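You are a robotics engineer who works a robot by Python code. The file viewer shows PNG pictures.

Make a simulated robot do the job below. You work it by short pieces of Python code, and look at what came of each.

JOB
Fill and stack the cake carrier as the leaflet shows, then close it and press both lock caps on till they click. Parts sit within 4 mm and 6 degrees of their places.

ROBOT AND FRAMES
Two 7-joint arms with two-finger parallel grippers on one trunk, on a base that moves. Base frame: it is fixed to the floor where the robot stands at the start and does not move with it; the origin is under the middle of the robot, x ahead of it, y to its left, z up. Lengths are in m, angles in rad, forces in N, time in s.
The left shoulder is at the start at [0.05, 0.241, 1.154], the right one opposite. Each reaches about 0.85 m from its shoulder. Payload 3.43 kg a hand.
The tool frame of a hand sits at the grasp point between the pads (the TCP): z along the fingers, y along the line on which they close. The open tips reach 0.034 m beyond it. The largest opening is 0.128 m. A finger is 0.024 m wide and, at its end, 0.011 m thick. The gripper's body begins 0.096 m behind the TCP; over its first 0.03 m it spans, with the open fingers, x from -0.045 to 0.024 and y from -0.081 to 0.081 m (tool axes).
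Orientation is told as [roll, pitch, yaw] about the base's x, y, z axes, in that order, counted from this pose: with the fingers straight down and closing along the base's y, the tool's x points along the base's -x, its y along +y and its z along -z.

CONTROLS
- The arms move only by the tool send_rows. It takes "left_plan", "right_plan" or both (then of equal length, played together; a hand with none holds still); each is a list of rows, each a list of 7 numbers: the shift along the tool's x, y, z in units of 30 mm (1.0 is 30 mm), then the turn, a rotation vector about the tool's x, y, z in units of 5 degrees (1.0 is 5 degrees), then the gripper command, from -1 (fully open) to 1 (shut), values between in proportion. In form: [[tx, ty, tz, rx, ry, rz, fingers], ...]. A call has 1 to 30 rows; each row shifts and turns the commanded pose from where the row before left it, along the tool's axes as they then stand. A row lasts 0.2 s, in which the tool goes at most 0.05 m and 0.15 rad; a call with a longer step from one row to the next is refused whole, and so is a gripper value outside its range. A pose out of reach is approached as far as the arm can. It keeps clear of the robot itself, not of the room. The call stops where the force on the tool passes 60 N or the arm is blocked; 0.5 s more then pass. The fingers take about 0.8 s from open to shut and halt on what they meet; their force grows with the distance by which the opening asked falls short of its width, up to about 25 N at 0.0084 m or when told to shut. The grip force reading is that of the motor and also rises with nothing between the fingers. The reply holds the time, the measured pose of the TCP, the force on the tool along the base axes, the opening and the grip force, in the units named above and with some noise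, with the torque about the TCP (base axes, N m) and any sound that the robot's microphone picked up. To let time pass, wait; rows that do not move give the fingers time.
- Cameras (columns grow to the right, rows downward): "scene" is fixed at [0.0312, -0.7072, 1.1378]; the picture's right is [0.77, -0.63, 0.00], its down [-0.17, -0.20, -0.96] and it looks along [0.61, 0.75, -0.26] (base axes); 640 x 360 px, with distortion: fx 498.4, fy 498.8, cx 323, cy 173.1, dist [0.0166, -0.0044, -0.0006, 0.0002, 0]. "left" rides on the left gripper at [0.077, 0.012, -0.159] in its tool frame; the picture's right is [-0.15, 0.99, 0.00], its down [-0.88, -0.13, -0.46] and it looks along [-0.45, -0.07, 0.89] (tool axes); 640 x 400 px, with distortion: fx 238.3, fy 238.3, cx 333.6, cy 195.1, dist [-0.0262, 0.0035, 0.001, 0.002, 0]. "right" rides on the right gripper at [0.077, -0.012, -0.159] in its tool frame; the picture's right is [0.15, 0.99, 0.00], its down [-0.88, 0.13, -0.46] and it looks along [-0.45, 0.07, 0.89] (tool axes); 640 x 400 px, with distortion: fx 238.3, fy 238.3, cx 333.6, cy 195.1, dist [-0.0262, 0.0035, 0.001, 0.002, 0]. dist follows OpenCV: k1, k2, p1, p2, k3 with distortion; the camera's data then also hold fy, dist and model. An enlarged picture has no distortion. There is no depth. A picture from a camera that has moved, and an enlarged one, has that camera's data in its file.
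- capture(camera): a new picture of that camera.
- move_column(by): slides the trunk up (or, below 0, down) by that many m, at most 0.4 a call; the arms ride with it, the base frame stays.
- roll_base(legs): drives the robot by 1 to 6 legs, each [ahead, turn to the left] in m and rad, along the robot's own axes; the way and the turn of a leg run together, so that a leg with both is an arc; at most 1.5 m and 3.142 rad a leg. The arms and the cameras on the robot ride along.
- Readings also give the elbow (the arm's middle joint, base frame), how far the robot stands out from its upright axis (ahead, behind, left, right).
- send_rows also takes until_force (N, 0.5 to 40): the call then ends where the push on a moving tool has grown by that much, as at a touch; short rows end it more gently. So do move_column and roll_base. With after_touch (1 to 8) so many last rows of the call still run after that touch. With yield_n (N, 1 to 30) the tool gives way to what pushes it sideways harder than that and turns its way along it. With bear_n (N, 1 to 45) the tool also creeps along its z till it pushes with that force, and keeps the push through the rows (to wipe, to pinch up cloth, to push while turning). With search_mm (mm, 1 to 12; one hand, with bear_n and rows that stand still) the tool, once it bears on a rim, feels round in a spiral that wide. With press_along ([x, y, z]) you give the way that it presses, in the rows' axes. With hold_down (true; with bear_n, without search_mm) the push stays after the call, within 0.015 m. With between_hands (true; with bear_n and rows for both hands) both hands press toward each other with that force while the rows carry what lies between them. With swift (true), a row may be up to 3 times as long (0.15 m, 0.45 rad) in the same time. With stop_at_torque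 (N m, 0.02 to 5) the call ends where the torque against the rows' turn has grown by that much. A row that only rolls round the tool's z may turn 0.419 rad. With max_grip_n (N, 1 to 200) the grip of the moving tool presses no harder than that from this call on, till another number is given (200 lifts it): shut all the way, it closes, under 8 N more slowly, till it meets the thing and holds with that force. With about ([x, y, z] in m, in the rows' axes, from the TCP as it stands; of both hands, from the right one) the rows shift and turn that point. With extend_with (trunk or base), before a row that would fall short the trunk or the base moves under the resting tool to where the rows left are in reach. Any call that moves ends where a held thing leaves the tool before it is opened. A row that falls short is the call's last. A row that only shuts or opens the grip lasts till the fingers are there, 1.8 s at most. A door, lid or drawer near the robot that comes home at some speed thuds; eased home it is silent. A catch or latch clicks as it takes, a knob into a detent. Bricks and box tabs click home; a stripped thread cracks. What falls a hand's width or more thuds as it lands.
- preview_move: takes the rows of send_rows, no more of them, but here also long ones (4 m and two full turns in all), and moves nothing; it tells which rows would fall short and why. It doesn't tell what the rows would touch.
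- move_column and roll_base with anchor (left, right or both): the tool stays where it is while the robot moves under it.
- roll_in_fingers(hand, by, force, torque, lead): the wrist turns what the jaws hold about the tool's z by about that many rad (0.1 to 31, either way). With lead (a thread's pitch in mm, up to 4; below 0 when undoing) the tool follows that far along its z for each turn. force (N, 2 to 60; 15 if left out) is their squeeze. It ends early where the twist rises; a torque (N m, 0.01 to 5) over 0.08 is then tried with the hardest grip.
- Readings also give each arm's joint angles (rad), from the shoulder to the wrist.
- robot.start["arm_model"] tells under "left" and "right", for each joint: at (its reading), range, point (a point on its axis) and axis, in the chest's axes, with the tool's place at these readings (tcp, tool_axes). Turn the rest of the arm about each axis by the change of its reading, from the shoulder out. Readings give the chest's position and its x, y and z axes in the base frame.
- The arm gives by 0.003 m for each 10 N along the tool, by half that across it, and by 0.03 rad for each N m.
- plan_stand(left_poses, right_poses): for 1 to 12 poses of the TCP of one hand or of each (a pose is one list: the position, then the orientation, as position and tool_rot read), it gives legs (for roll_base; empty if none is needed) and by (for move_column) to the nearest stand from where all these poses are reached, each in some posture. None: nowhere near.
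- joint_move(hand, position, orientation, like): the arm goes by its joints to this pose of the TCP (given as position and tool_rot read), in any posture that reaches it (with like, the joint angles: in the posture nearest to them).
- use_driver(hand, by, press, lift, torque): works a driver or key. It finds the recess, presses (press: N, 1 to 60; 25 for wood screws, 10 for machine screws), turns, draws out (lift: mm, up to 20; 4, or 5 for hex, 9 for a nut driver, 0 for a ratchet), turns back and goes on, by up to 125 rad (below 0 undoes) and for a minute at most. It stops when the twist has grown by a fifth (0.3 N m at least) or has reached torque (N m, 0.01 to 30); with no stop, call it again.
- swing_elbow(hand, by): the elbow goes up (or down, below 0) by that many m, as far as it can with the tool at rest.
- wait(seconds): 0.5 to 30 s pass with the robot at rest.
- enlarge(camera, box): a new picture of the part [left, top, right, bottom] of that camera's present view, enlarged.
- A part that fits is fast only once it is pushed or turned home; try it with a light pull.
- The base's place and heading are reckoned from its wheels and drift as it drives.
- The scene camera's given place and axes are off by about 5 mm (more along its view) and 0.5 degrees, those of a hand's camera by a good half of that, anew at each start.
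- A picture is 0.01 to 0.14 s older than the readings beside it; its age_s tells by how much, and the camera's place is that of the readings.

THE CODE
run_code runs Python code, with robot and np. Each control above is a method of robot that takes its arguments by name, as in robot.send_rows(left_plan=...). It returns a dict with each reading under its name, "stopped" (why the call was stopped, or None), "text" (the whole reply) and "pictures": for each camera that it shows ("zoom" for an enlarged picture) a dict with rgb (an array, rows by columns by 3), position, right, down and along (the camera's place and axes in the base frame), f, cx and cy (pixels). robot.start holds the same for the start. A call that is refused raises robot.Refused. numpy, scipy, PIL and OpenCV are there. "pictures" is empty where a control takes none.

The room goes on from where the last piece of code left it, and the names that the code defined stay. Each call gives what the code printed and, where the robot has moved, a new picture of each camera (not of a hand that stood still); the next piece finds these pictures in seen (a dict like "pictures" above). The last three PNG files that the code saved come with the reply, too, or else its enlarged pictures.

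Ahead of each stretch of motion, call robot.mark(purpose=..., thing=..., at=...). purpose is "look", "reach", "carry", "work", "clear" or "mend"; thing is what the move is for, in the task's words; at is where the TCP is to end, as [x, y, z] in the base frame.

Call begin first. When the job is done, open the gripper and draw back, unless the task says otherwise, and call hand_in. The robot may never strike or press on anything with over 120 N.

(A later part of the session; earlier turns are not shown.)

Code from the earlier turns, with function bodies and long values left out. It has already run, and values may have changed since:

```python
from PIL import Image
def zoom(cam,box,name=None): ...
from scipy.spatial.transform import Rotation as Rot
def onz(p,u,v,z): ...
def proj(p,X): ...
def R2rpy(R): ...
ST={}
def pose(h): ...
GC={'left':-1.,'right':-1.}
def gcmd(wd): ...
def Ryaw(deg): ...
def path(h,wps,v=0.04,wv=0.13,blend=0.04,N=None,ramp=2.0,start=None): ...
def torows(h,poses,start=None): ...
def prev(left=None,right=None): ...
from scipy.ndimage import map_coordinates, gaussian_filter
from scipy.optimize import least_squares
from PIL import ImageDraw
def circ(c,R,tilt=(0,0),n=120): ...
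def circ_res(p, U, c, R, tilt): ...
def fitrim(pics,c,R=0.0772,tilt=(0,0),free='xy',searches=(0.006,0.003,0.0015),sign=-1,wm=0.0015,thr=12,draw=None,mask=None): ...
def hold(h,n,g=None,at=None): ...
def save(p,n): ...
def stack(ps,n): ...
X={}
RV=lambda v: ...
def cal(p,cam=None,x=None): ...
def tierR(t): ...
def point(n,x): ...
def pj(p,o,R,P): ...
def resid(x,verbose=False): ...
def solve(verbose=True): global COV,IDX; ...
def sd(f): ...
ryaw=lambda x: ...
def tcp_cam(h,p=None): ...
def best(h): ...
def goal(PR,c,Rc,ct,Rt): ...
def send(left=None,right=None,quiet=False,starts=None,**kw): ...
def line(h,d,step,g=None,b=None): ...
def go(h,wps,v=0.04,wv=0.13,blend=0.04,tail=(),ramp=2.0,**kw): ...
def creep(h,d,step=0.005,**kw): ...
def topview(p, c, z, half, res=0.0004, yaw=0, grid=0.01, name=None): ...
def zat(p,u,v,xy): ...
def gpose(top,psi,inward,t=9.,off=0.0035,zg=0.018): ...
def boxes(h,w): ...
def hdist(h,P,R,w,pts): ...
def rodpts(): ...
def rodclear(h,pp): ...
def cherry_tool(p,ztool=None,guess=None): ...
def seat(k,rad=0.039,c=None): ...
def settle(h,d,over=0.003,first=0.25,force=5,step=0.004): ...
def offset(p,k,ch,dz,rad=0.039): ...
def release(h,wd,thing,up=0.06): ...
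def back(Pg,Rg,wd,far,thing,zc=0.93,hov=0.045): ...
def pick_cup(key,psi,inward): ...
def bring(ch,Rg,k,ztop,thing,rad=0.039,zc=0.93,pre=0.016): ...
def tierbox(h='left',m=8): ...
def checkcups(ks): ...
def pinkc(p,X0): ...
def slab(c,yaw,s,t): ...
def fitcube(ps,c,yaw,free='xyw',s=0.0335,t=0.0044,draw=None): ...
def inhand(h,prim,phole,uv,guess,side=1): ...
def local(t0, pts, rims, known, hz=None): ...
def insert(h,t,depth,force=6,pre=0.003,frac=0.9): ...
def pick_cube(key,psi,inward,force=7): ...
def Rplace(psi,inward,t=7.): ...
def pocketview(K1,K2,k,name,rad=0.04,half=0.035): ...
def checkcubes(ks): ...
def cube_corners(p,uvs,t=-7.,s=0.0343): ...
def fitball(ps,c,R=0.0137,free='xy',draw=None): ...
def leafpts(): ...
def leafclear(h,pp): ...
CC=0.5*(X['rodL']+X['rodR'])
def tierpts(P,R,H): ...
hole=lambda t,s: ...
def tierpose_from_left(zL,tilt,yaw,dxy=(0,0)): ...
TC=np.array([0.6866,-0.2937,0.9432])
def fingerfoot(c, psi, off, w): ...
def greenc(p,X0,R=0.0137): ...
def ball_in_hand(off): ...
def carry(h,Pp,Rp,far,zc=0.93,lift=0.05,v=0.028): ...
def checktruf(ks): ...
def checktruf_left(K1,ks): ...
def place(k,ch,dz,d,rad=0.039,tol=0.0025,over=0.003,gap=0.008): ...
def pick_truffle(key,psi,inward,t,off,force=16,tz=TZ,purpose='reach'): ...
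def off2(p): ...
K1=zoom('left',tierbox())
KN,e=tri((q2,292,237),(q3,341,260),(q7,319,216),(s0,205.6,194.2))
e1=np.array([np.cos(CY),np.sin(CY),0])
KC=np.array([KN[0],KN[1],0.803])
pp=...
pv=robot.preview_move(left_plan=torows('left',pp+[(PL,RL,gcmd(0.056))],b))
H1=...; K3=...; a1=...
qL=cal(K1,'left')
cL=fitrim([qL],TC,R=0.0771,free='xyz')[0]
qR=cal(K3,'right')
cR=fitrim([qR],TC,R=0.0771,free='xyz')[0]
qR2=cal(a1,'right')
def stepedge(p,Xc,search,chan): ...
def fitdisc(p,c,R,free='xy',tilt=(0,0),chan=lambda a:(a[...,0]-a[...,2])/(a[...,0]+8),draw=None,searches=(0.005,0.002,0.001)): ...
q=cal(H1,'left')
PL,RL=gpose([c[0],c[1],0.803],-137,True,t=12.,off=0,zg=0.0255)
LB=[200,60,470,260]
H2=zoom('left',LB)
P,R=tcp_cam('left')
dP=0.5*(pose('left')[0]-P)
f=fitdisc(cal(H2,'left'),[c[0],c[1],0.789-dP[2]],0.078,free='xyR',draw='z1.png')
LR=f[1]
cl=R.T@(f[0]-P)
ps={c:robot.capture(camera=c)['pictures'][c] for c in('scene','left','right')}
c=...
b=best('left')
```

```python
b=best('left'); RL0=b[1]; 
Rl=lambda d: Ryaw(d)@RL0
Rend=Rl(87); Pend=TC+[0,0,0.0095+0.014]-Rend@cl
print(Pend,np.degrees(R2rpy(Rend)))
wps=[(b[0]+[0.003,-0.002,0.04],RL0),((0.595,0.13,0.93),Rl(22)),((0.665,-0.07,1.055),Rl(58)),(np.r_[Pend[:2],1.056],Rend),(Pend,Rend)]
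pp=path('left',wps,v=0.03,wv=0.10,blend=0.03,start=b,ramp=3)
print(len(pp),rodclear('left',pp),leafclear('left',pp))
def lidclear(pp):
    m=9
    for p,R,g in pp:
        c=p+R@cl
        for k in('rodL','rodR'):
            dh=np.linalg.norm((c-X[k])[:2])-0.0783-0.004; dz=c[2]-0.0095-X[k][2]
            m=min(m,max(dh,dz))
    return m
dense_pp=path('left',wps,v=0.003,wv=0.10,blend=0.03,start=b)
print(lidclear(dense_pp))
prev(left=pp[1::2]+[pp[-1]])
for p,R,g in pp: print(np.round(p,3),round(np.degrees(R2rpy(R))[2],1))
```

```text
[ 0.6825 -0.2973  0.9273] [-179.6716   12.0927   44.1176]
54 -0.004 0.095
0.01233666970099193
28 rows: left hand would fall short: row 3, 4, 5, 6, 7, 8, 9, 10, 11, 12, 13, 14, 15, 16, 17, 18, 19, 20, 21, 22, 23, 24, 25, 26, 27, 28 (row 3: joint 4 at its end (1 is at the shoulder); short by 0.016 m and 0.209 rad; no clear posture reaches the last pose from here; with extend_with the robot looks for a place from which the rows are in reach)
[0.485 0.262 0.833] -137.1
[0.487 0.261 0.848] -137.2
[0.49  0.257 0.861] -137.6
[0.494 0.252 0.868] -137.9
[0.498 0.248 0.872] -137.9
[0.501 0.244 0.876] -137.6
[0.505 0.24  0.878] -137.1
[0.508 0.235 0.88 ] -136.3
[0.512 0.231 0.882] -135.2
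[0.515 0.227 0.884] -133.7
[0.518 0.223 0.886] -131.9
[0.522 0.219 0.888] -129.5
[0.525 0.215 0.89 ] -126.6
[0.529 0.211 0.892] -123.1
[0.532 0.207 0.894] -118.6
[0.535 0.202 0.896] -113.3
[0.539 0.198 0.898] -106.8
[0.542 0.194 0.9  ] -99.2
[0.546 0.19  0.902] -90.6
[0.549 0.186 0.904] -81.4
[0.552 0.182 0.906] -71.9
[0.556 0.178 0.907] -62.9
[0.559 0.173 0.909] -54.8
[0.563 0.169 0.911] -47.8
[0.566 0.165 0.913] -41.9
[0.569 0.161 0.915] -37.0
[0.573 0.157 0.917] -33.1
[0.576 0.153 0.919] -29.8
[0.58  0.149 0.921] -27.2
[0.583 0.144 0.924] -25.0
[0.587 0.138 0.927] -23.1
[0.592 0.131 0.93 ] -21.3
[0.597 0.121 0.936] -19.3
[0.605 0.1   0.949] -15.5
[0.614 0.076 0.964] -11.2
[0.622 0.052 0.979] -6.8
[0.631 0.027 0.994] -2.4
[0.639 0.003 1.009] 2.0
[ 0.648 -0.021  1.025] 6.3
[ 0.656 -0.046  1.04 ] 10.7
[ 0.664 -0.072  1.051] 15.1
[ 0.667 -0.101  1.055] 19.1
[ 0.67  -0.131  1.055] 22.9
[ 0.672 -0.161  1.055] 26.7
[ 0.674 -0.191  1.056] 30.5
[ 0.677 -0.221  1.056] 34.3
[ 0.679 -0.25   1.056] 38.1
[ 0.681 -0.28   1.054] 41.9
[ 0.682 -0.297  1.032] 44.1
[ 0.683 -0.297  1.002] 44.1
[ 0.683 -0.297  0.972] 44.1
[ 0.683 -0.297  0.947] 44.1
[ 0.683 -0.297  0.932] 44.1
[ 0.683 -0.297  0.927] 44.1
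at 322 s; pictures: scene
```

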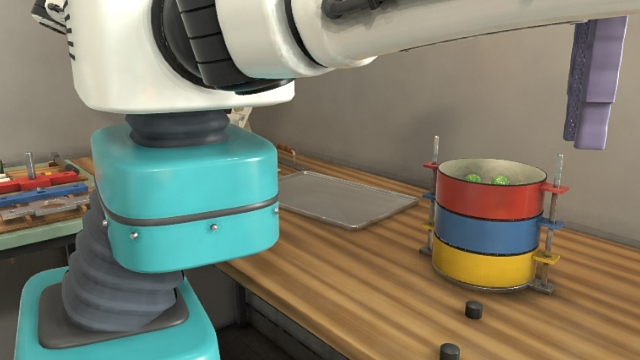

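```python
Rz=lambda d: Rot.from_rotvec([0,0,np.radians(d)]).as_matrix()
Rl=lambda d: Rz(d)@RL0
Rend=Rl(87); Pend=TC+[0,0,0.0095+0.014]-Rend@cl
print(Pend,np.degrees(R2rpy(Rend)))
wps=[(b[0]+[0.003,-0.002,0.04],RL0),((0.595,0.13,0.93),Rl(22)),((0.665,-0.07,1.055),Rl(58)),(np.r_[Pend[:2],1.056],Rend),(Pend,Rend)]
pp=path('left',wps,v=0.03,wv=0.10,blend=0.03,start=b,ramp=3)
print(len(pp),rodclear('left',pp),leafclear('left',pp))
dense_pp=path('left',wps,v=0.003,wv=0.10,blend=0.03,start=b)
print(lidclear(dense_pp))
prev(left=pp if len(pp)<=30 else pp[1::2]+[pp[-1]])
for p,R,g in pp: print(np.round(p,3),np.round(np.degrees(R2rpy(R)),1))
```

```text
[ 0.6829 -0.2897  1.0061] [  0.3284 -12.0927 -50.1176]
27 0.0343 0.095
0.010532754411073684
27 rows: every row is in reach
[0.485 0.262 0.833] [   0.3  -12.1 -137.1]
[0.487 0.261 0.848] [   0.3  -12.1 -137. ]
[0.495 0.251 0.869] [   0.3  -12.1 -135.6]
[0.512 0.231 0.882] [   0.3  -12.1 -132.1]
[0.53  0.209 0.893] [   0.3  -12.1 -128.5]
[0.548 0.187 0.903] [   0.3  -12.1 -124.8]
[0.565 0.166 0.913] [   0.3  -12.1 -121.2]
[0.583 0.144 0.923] [   0.3  -12.1 -117.5]
[0.597 0.121 0.936] [   0.3  -12.1 -113.5]
[0.607 0.097 0.951] [   0.3  -12.1 -109.2]
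[0.615 0.073 0.966] [   0.3  -12.1 -104.8]
[0.624 0.048 0.981] [   0.3  -12.1 -100.4]
[0.632 0.024 0.996] [  0.3 -12.1 -96.1]
[ 0.641 -0.     1.011] [  0.3 -12.1 -91.7]
[ 0.649 -0.024  1.027] [  0.3 -12.1 -87.3]
[ 0.658 -0.049  1.042] [  0.3 -12.1 -83. ]
[ 0.664 -0.076  1.052] [  0.3 -12.1 -78.6]
[ 0.668 -0.105  1.055] [  0.3 -12.1 -74.5]
[ 0.67  -0.135  1.055] [  0.3 -12.1 -70.6]
[ 0.673 -0.164  1.055] [  0.3 -12.1 -66.6]
[ 0.675 -0.194  1.056] [  0.3 -12.1 -62.7]
[ 0.678 -0.224  1.056] [  0.3 -12.1 -58.8]
[ 0.68  -0.254  1.056] [  0.3 -12.1 -54.9]
[ 0.682 -0.282  1.049] [  0.3 -12.1 -51.2]
[ 0.683 -0.29   1.026] [  0.3 -12.1 -50.1]
[ 0.683 -0.29   1.011] [  0.3 -12.1 -50.1]
[ 0.683 -0.29   1.006] [  0.3 -12.1 -50.1]
at 322 s; pictures: scene
```

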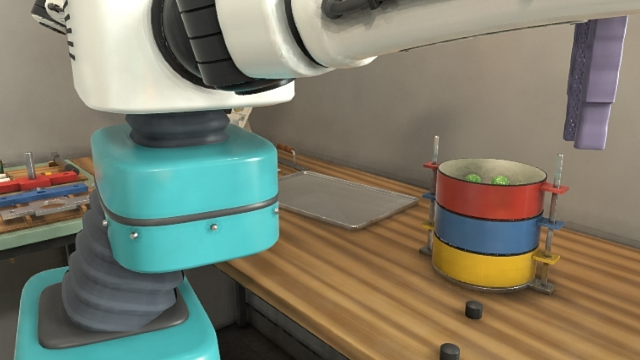

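```python
robot.mark(purpose='carry',thing='lid',at=list(map(float,TC+[0,0,0.003]-Rend@cl)))
b=best('left')
wps=[(b[0]+[0.003,-0.002,0.04],RL0),((0.595,0.13,0.93),Rl(22)),((0.665,-0.07,1.055),Rl(58))]
pp=path('left',wps,v=0.03,wv=0.10,blend=0.03,start=b,ramp=3)
r=send(left=pp,starts={'left':b})
H3=zoom('left',LB); stack([H2,H3],'inh.png')
```

```text
t 326.0 stopped: None
  left [0.6651, -0.0699, 1.0547] [  0.17 -11.97 -79.35] F [0.7, -0.8, -1.8] M [0.01, 0.02, -0.03] w 0.0329 24.7 q [1.688, 0.707, -1.258, 1.937, 1.778, -1.688, 0.084]
   ["left joints allow a turn about the tool's z of: [2.967, -2.967]"]
inh.png [397, 397]
at 326 s; pictures: scene, left, inh.png
```

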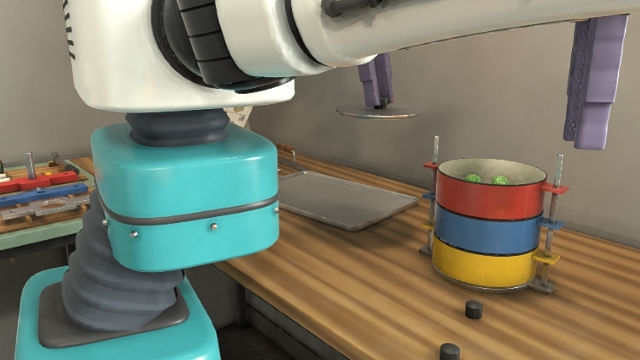

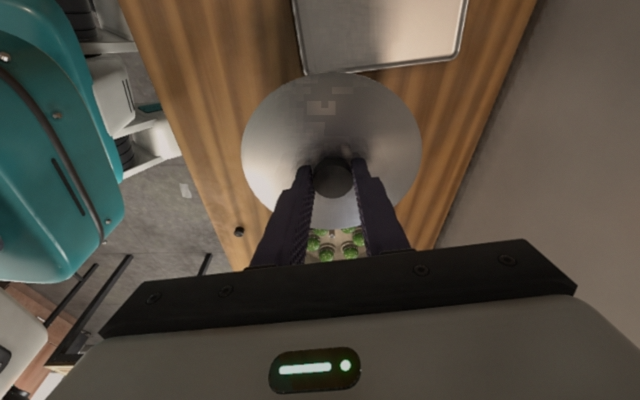

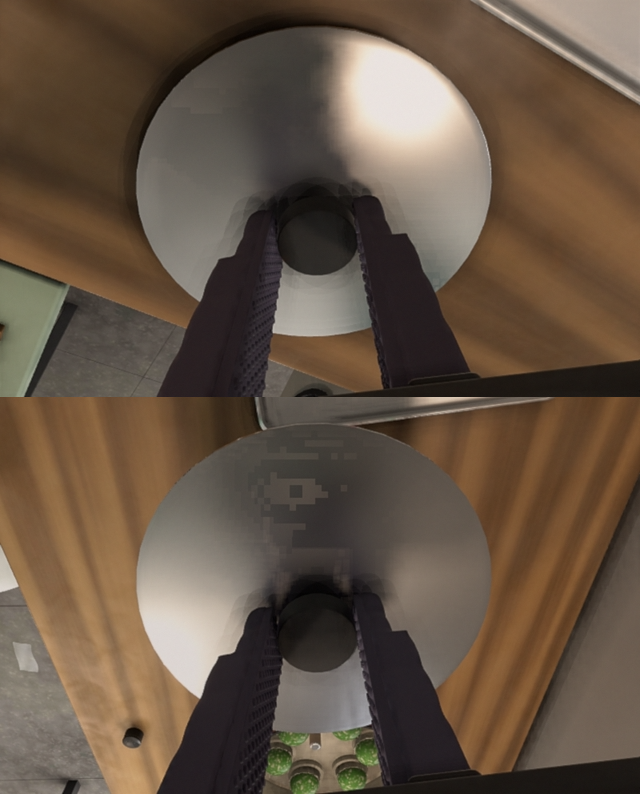

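```python
z1=zoom('scene',[325,80,435,135],'lid_s.png'); q=cal(z1,'scene'); b=best('left'); c=b[0]+b[1]@cl; print(c)
im=Image.fromarray(q['rgb']).copy(); d=ImageDraw.Draw(im)
for u in proj(q,circ(c,LR,(0,0))): d.point(tuple(u),fill=(255,0,0))
im.save('lid_s2.png')
```

```text
[ 0.6661 -0.076   1.0148]
at 326 s; pictures: lid_s.png, lid_s2.png
```

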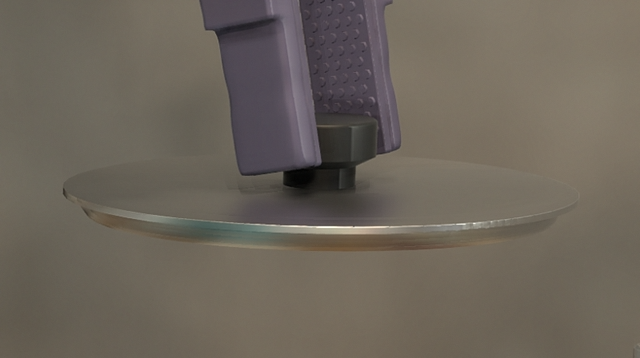

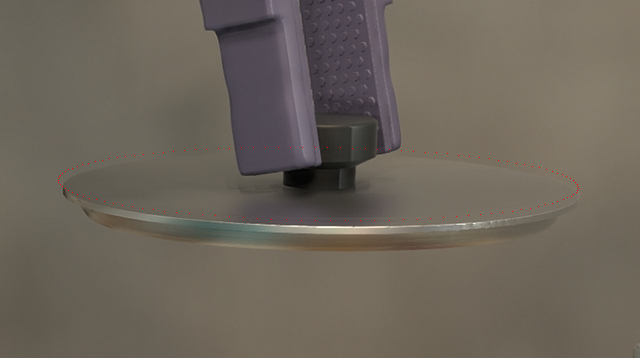

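```python
b=best('left')
Pend=TC+[0,0,0.0095+0.014]-Rend@cl
wps=[(np.r_[Pend[:2],1.058],Rend),(Pend,Rend)]
pp=path('left',wps,v=0.03,wv=0.10,blend=0.02,start=b,ramp=2.5)
print(len(pp),lidclear(path('left',wps,v=0.003,wv=0.10,blend=0.02,start=b)))
r=send(left=pp,starts={'left':b})
zs=zoom('scene',[410,110,590,200],'lid_s.png'); zr=zoom('right',[440,30,640,220],'lid_r.png'); zl=zoom('left',LB,'lid_l.png')
```

```text
12 0.012091531936606881
t 328.8 stopped: None
  left [0.6832, -0.2888, 1.0048] [  0.57 -12.2  -50.08] F [-0.3, 0.1, -1.1] M [0.01, 0.02, 0.02] w 0.0329 25.3 q [1.719, 0.007, -1.471, 1.368, 1.555, -1.541, 0.686]
   ["left joints allow a turn about the tool's z of: [3.665, -2.269]"]
at 329 s; pictures: scene, left, lid_s.png, lid_r.png, lid_l.png
```

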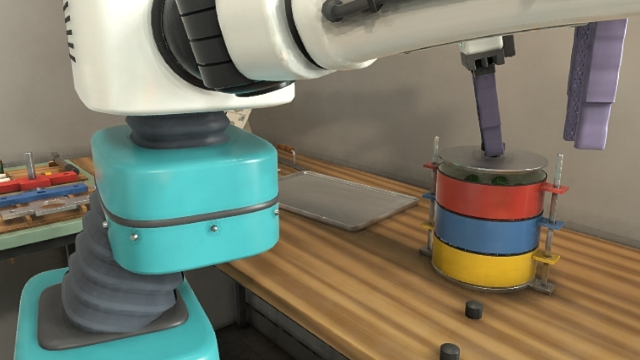

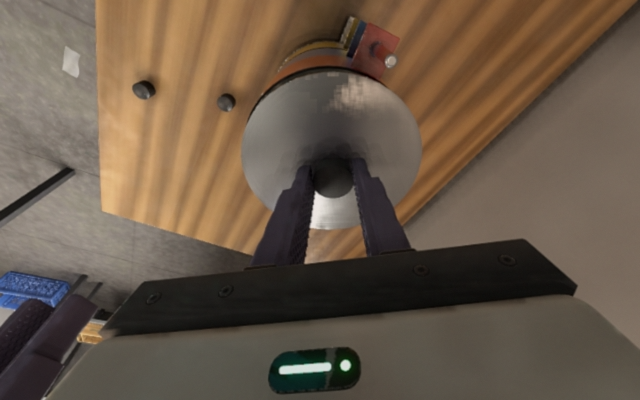

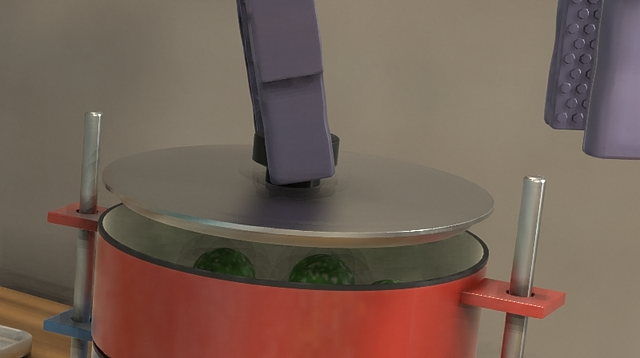

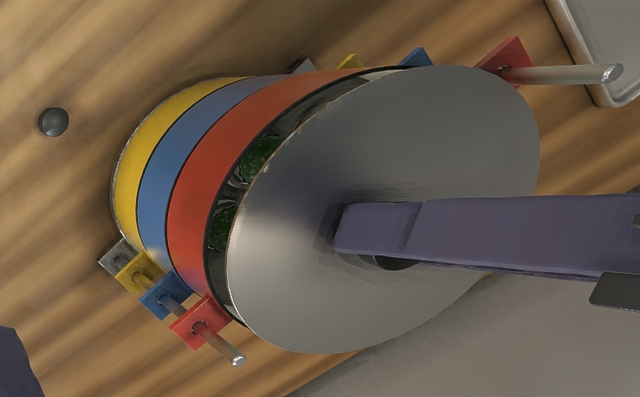

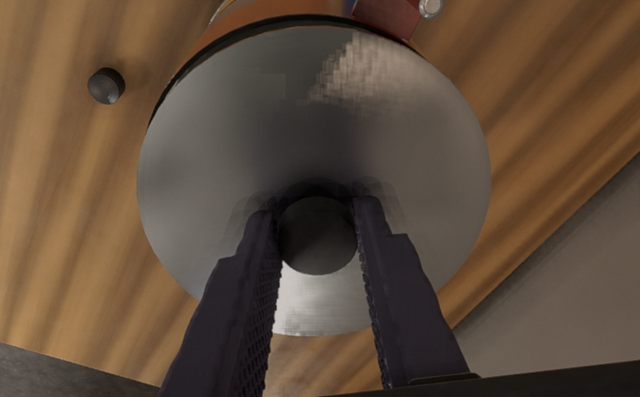

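```python
b=best('left'); c=b[0]+b[1]@cl; print('pred lid',c)
def ov(q,cs,name,s=2):
    im=Image.fromarray(q['rgb']).resize((q['rgb'].shape[1]*s,q['rgb'].shape[0]*s),Image.LANCZOS); d=ImageDraw.Draw(im)
    for pts,col in cs:
        for u in proj(q,pts): d.ellipse([(u[0]+.5)*s-1.3,(u[1]+.5)*s-1.3,(u[0]+.5)*s+.3,(u[1]+.5)*s+.3],fill=col)
    im.save(name)
qs=cal(zs,'scene'); qr=cal(zr,'right'); ql=cal(zl,'left')
rods=np.array([X['rodL'],X['rodR']])
for q,n in((qs,'o1.png'),(qr,'o2.png'),(ql,'o3.png')):
    ov(q,[(circ(c,LR,(0,0)),(255,0,255)),(circ(TC,0.0771,(0,0)),(0,255,0)),(rods,(0,255,255))],n)
```

```text
pred lid [ 0.6868 -0.2935  0.965 ]
at 329 s; pictures: o1.png, o2.png, o3.png
```

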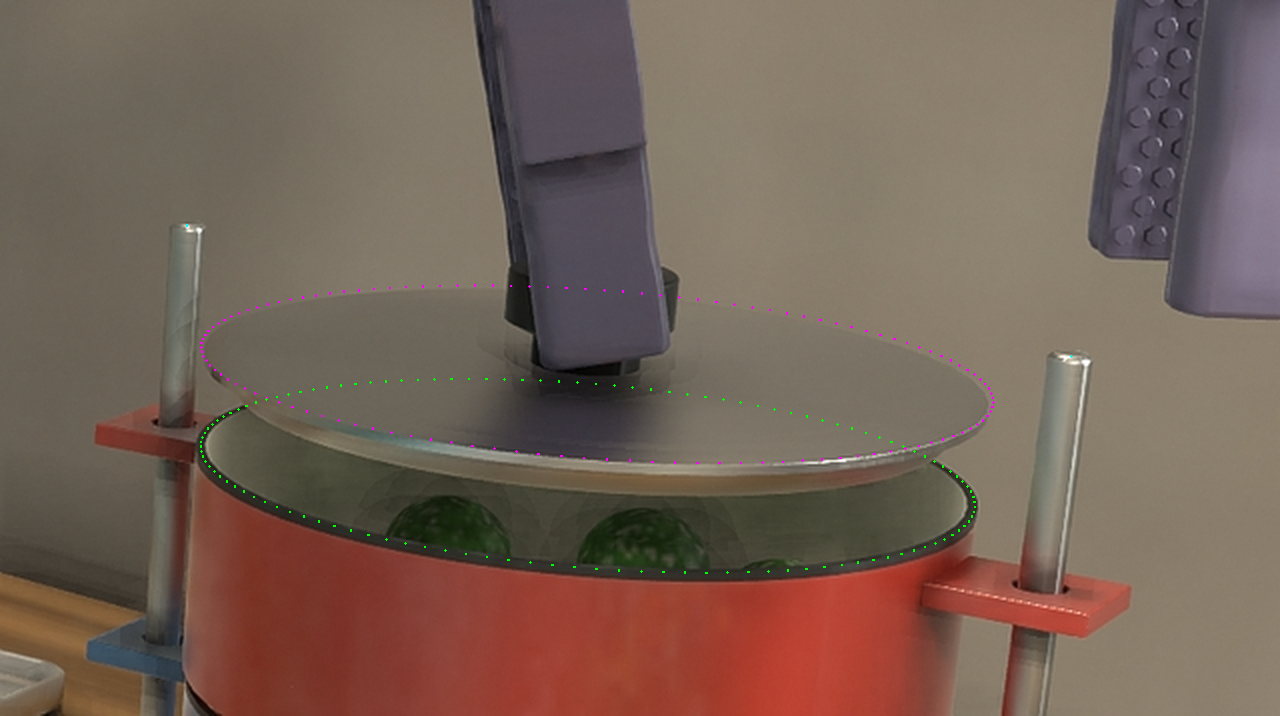

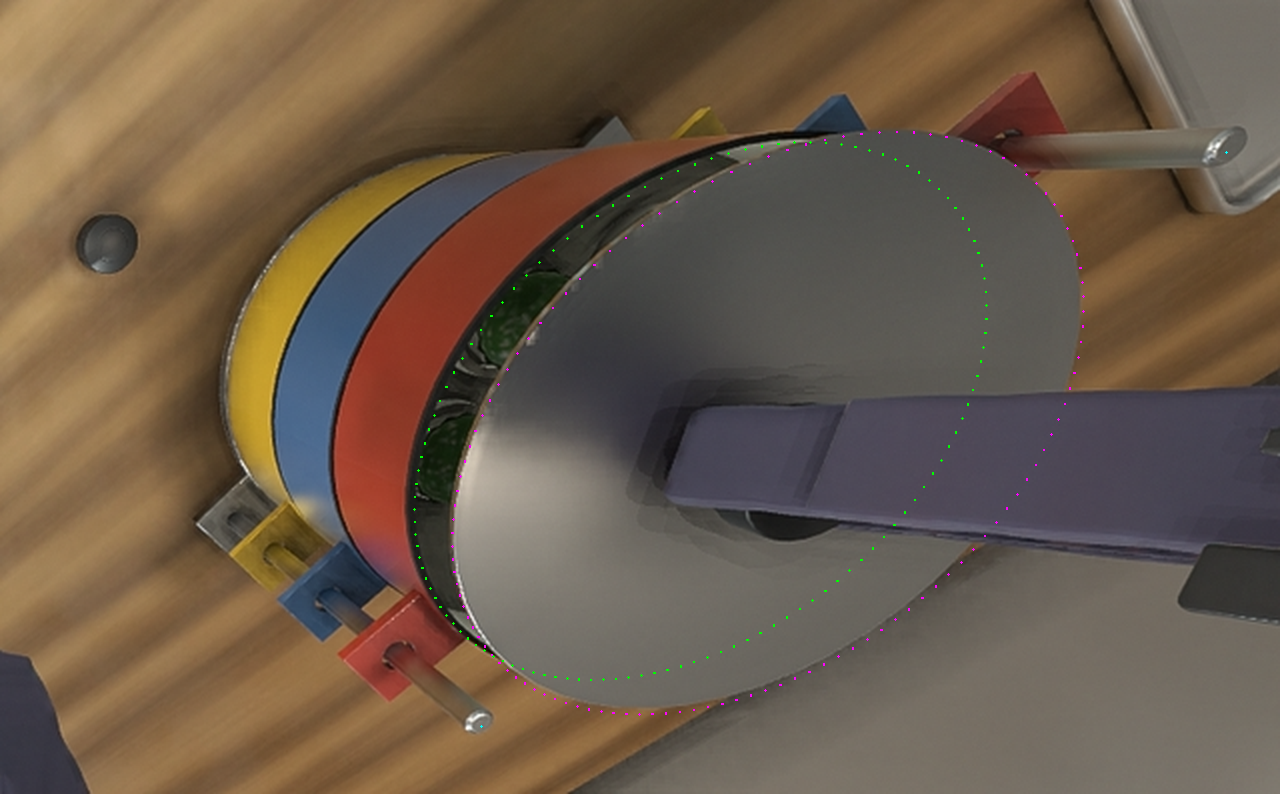

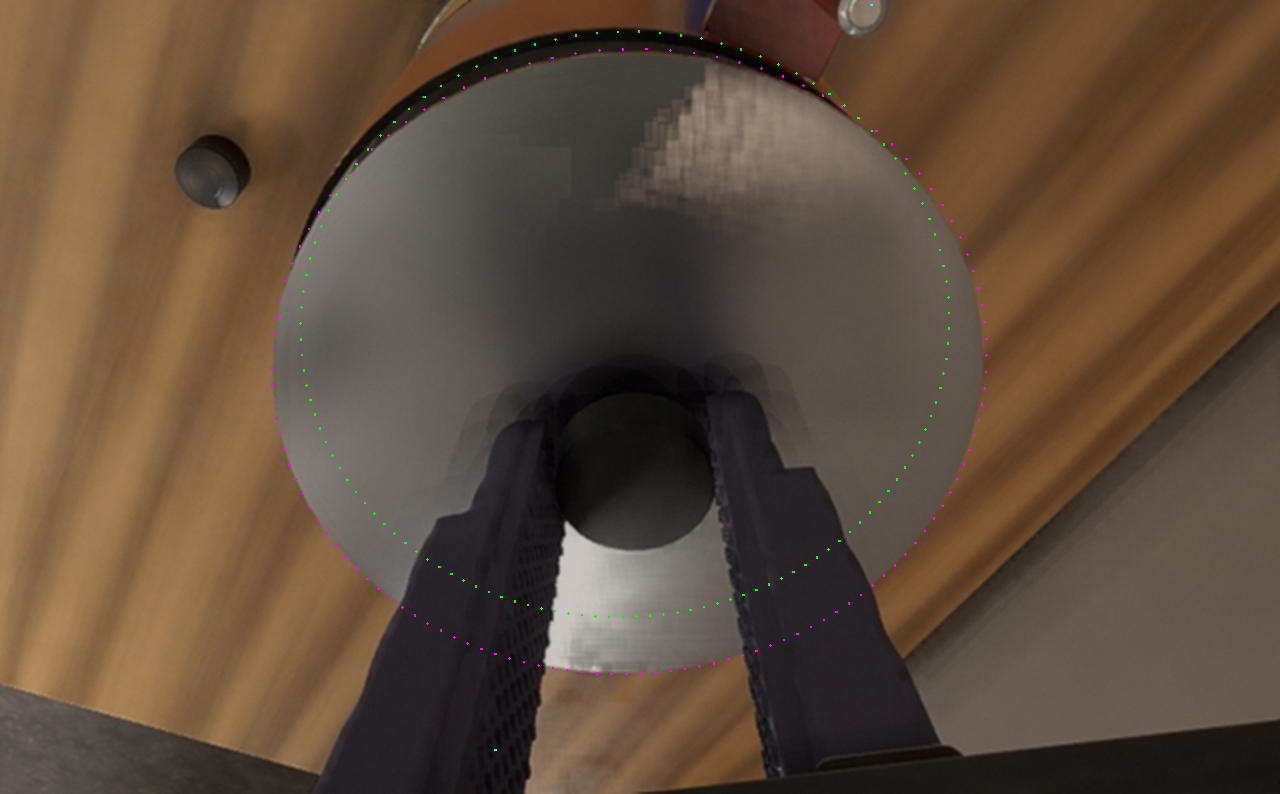

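```python
r=settle('left',[0,-0.0008,-0.0195],over=0.003,first=0.2,force=6,step=0.004)
b=best('left'); c=b[0]+b[1]@cl; print('pred lid',c)
zs=zoom('scene',[410,110,590,200]); zr=zoom('right',[440,30,640,220]); zl=zoom('left',[200,40,470,240])
qs=cal(zs,'scene'); qr=cal(zr,'right'); ql=cal(zl,'left')
for q,n in((qs,'o1.png'),(qr,'o2.png'),(ql,'o3.png')):
    ov(q,[(rods,(0,255,255))],n)
```

```text
t 330.4 stopped: None
  left [0.6839, -0.2891, 0.9873] [  0.52 -12.09 -50.08] F [0.4, 0.5, 1.4] M [-0.04, 0.15, -0.04] w 0.0329 25.2 q [1.686, 0.009, -1.491, 1.377, 1.529, -1.517, 0.691]
   ["left joints allow a turn about the tool's z of: [3.665, -2.269]"]
moved [ 0.001  -0.0008 -0.0179] asked [ 0.     -0.0008 -0.0195]
pred lid [ 0.6877 -0.2943  0.9471]
at 330 s; pictures: scene, left, o1.png, o2.png, o3.png
```

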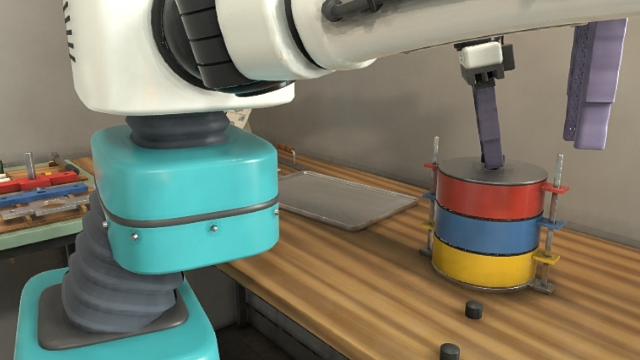

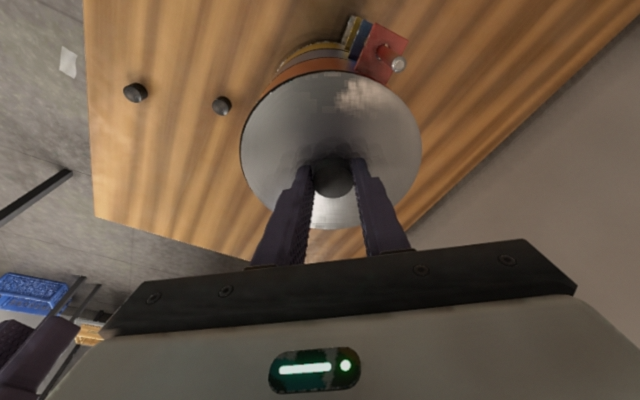

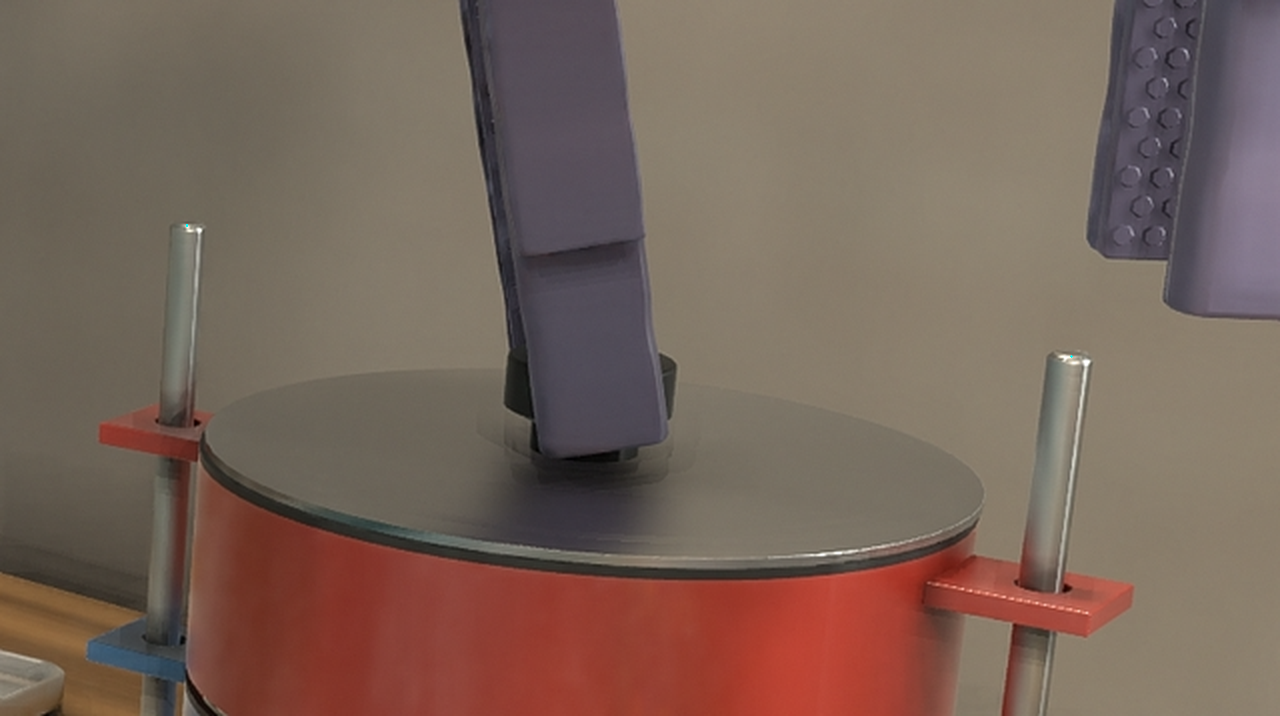

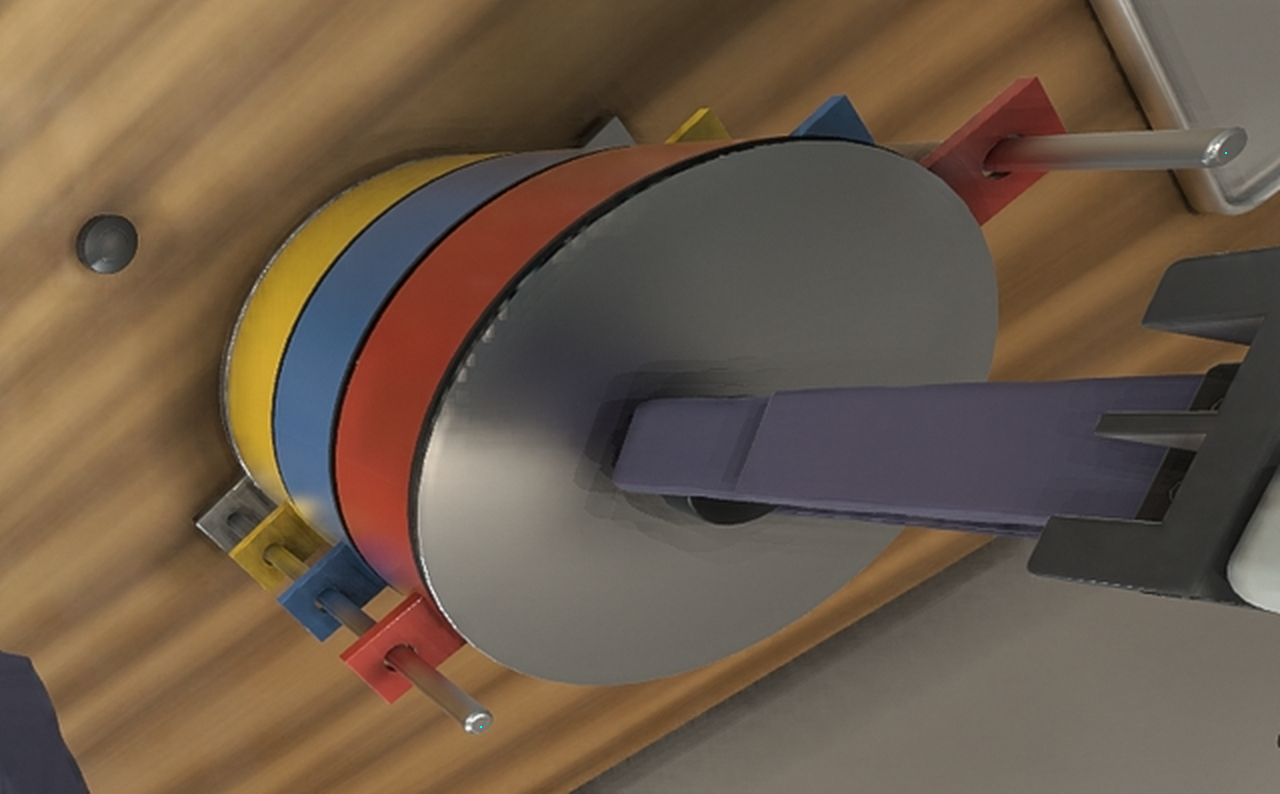

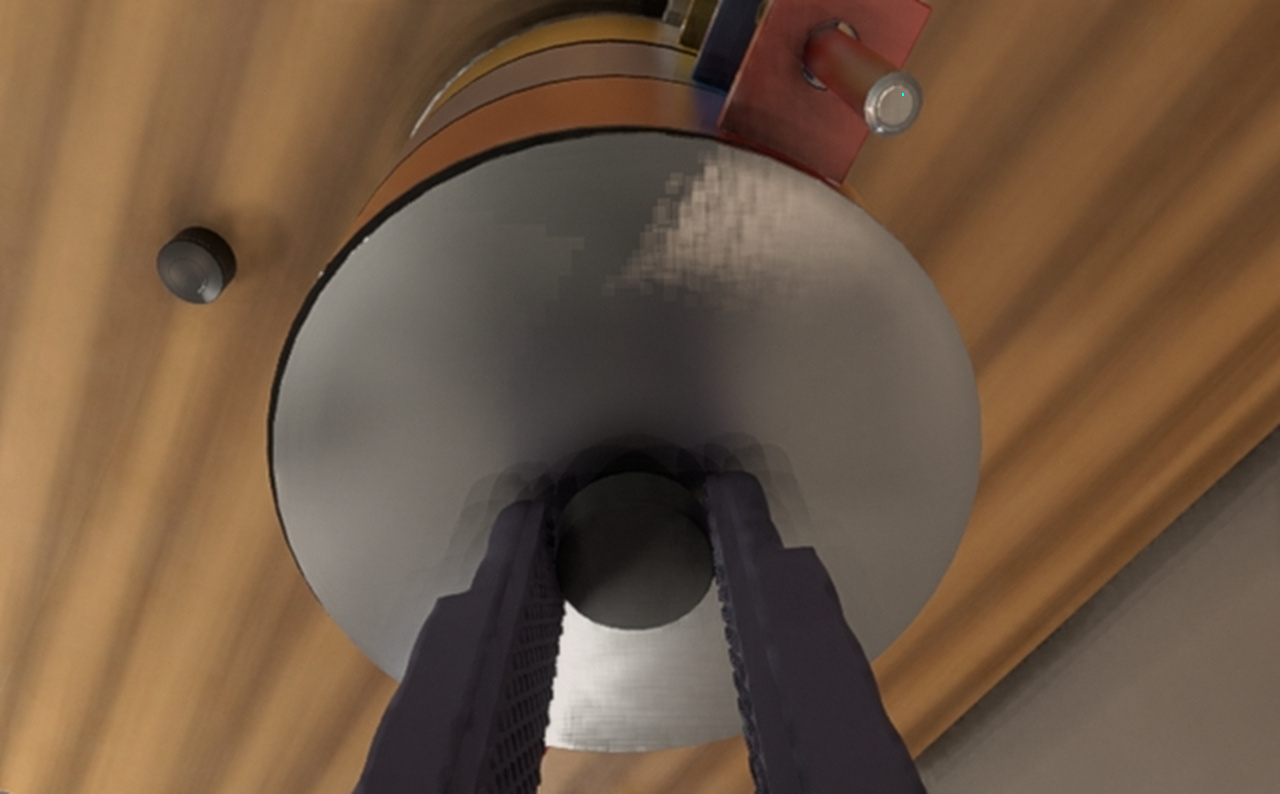

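```python
b=best('left'); robot.mark(purpose='work',thing='lid',at=list(map(float,b[0]+[-0.0012,0,-0.003])))
pp=[(b[0]+[-0.0012,-0.0002,-0.0015],b[1],1.0),(b[0]+[-0.0012,-0.0002,-0.0035],b[1],1.0),(b[0]+[-0.0012,-0.0002,-0.0055],b[1],1.0)]
r=send(left=pp,starts={'left':b},until_force=10)
b2=best('left'); print(b2[0]-b[0],'pred lid',b2[0]+b2[1]@cl)
zs=zoom('scene',[410,110,590,200]); zr=zoom('right',[440,30,640,220]); zl=zoom('left',[200,40,470,240])
qs=cal(zs,'scene'); qr=cal(zr,'right'); ql=cal(zl,'left')
for q,n in((qs,'o1.png'),(qr,'o2.png'),(ql,'o3.png')):
    ov(q,[(rods,(0,255,255))],n)
```

```text
t 331.8 stopped: stopped in row 3 (left hand): the force on the tool changed by as much as was asked; the commanded pose now lies on the row's line, as far along as the tool got
  left [0.6836, -0.2907, 0.9864] [  0.46 -12.26 -49.9 ] F [0.0, 0.4, 0.0] M [-0.02, 0.02, 0.02] w 0.0329 24.8 q [1.684, 0.009, -1.489, 1.382, 1.522, -1.515, 0.7]
   ["left joints allow a turn about the tool's z of: [3.665, -2.269]", "stopped in row 3 (left hand): the force on the tool changed by as much as was asked; the commanded pose now lies on the row's line, as far along as the tool got"]
[-0.0008 -0.0011 -0.0007] pred lid [ 0.687  -0.2956  0.9464]
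at 332 s; pictures: scene, o1.png, o2.png, o3.png
```

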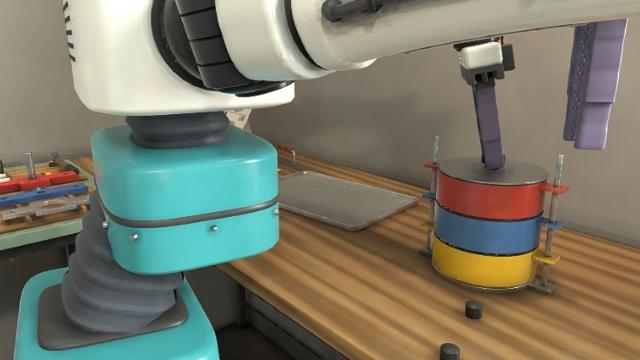

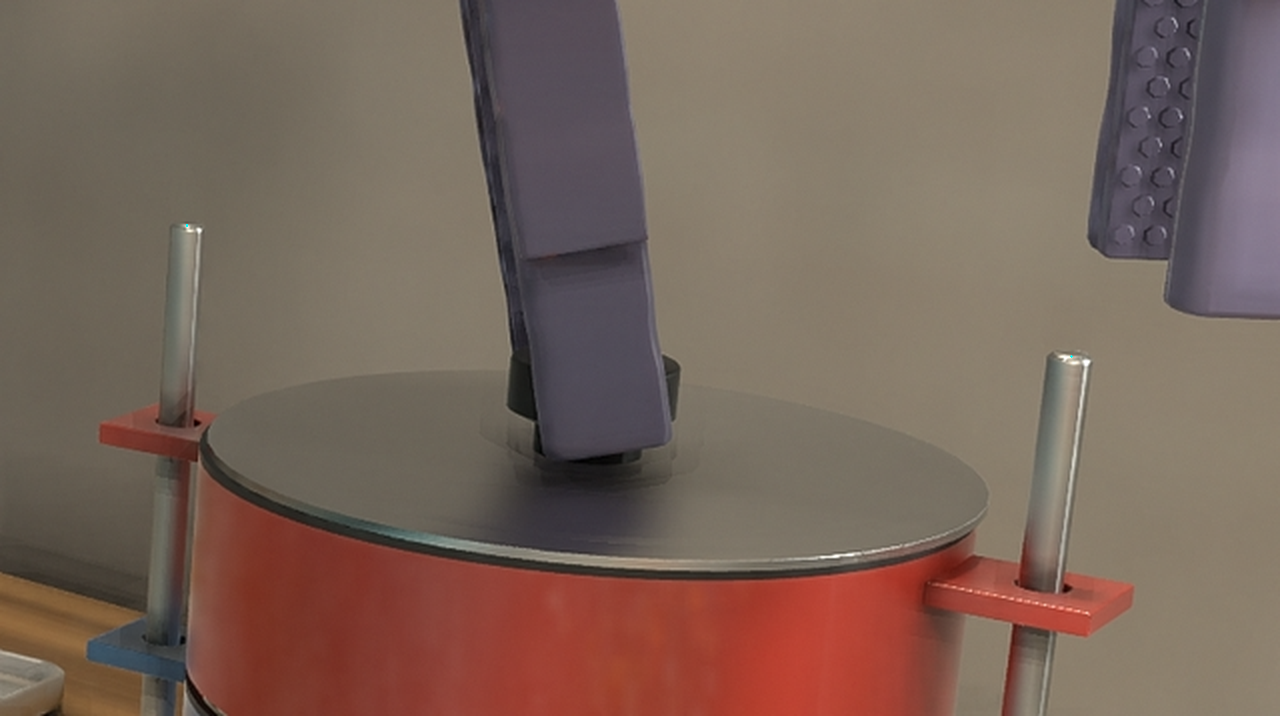

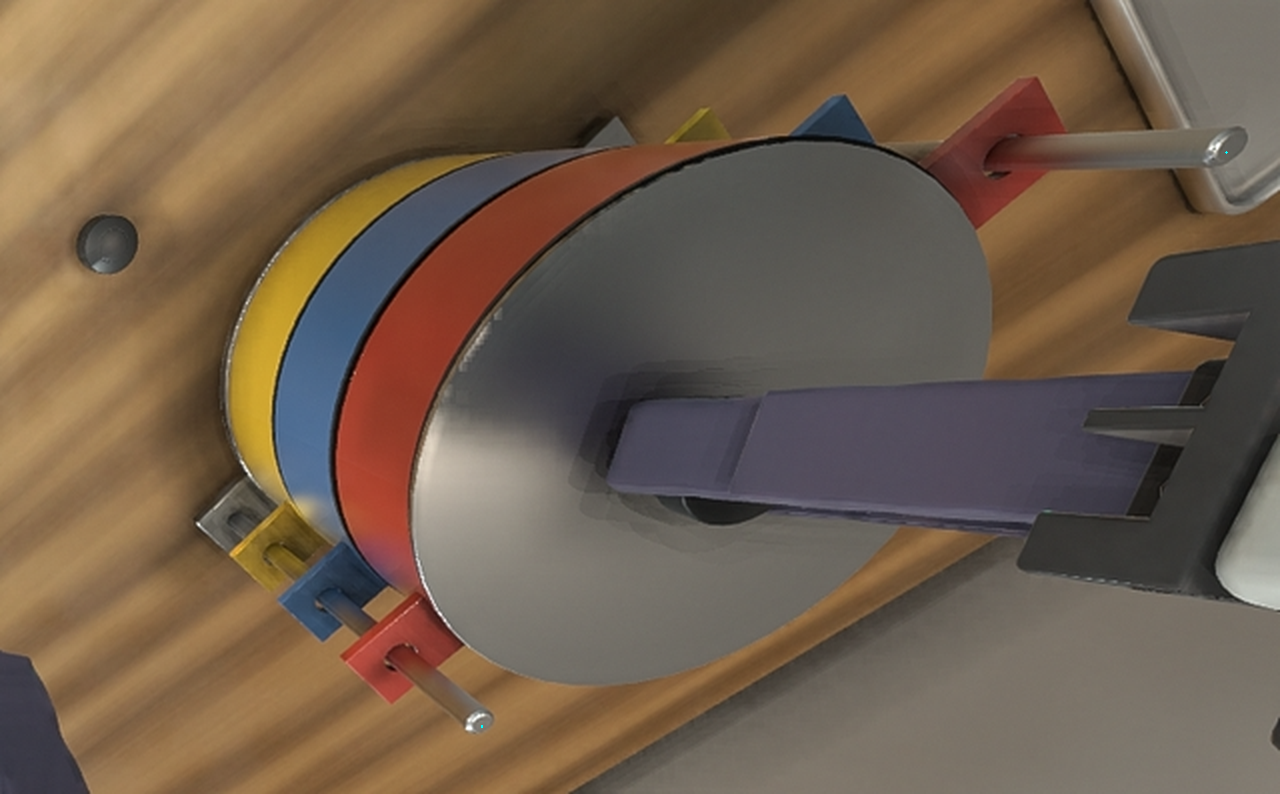

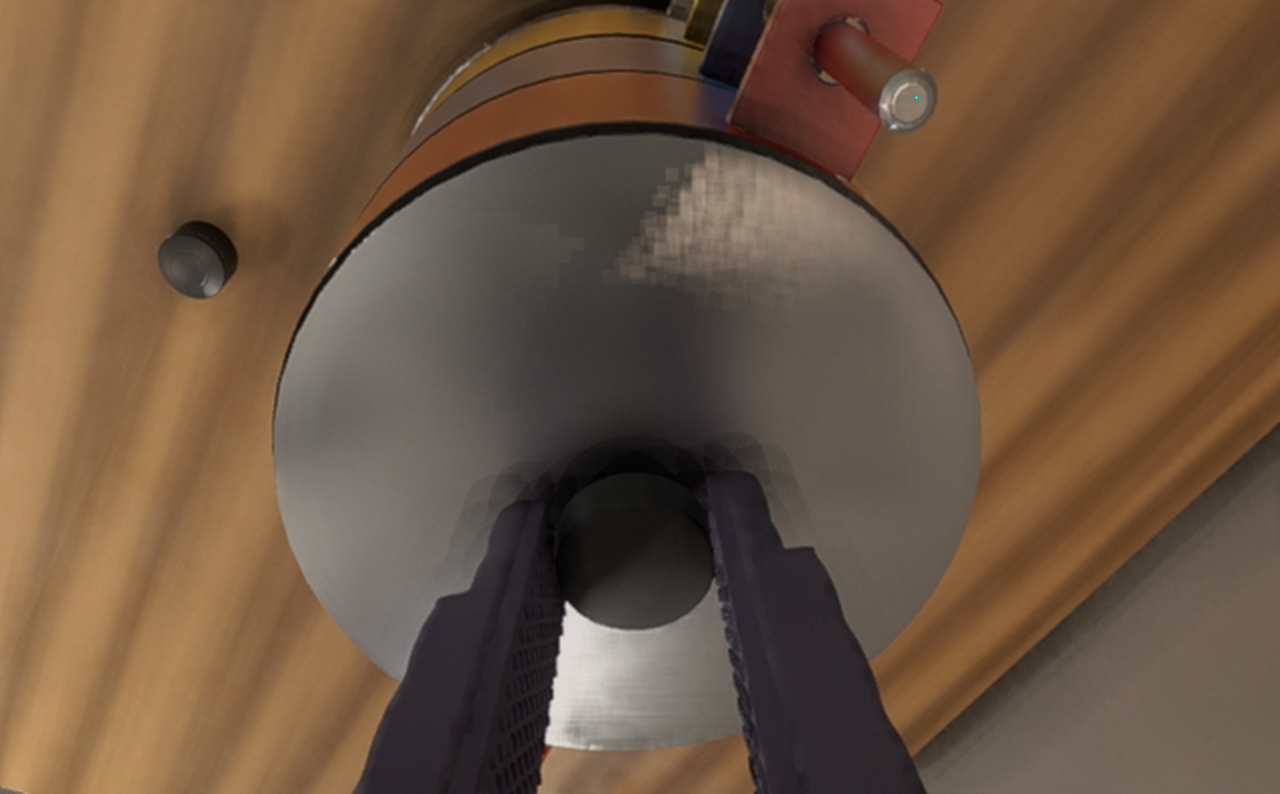

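```python
za=zoom('scene',[428,150,488,190]); zb=zoom('scene',[500,160,560,200]); stack([za,zb],'o1.png')
zc=zoom('right',[495,55,605,145],'o2.png')
```

```text
o1.png [358, 358]
at 332 s; pictures: o1.png, o2.png
```

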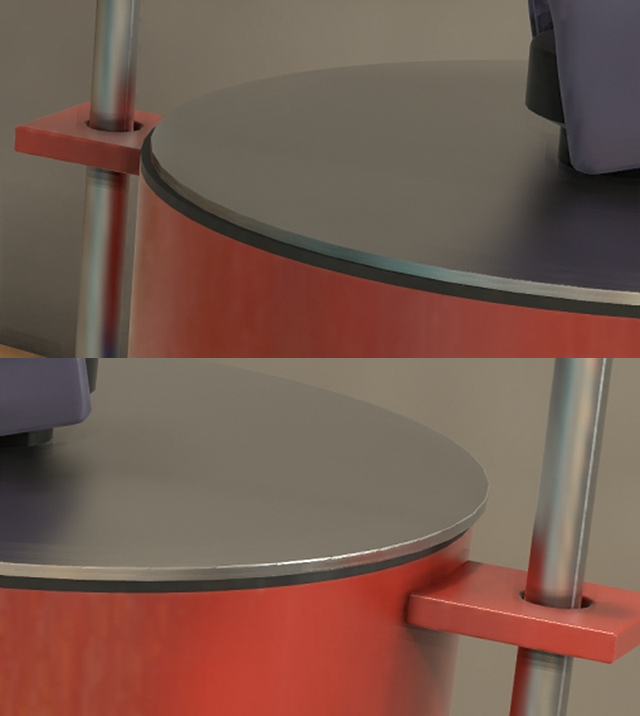

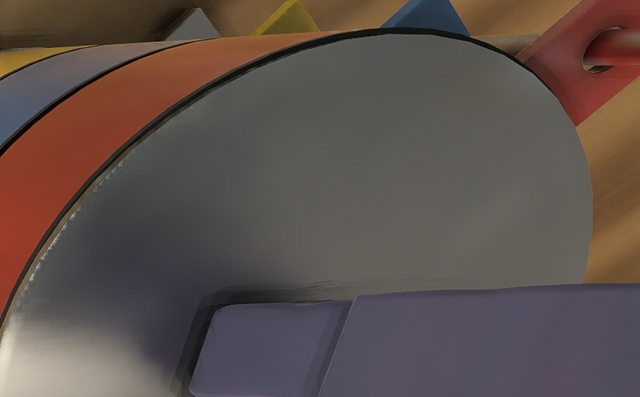

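```python
b=best('left'); d=np.array([-0.0008,0.0016,0]); robot.mark(purpose='carry',thing='lid',at=list(map(float,b[0]+d)))
r=send(left=[(b[0]+d,b[1],1.0)],starts={'left':b})
b2=best('left'); print(b2[0]-b[0],'pred lid',b2[0]+b2[1]@cl)
zs=zoom('scene',[410,110,590,200]); zr=zoom('right',[440,30,640,220])
qs=cal(zs,'scene'); qr=cal(zr,'right')
for q,n in((qs,'o1.png'),(qr,'o2.png')):
    ov(q,[(rods,(0,255,255)),(circ(np.r_[CC[:2],0.946],LR),(255,0,255))],n)
```

```text
t 332.3 stopped: None
  left [0.6832, -0.2907, 0.9864] [  0.57 -12.43 -50.02] F [1.2, -1.4, -1.1] M [0.02, 0.05, 0.04] w 0.0329 24.9 q [1.684, 0.01, -1.489, 1.391, 1.522, -1.515, 0.703]
   ["left joints allow a turn about the tool's z of: [3.665, -2.269]"]
[-0.0003 -0.      0.0004] pred lid [ 0.6867 -0.2956  0.9468]
at 332 s; pictures: scene, o1.png, o2.png
```

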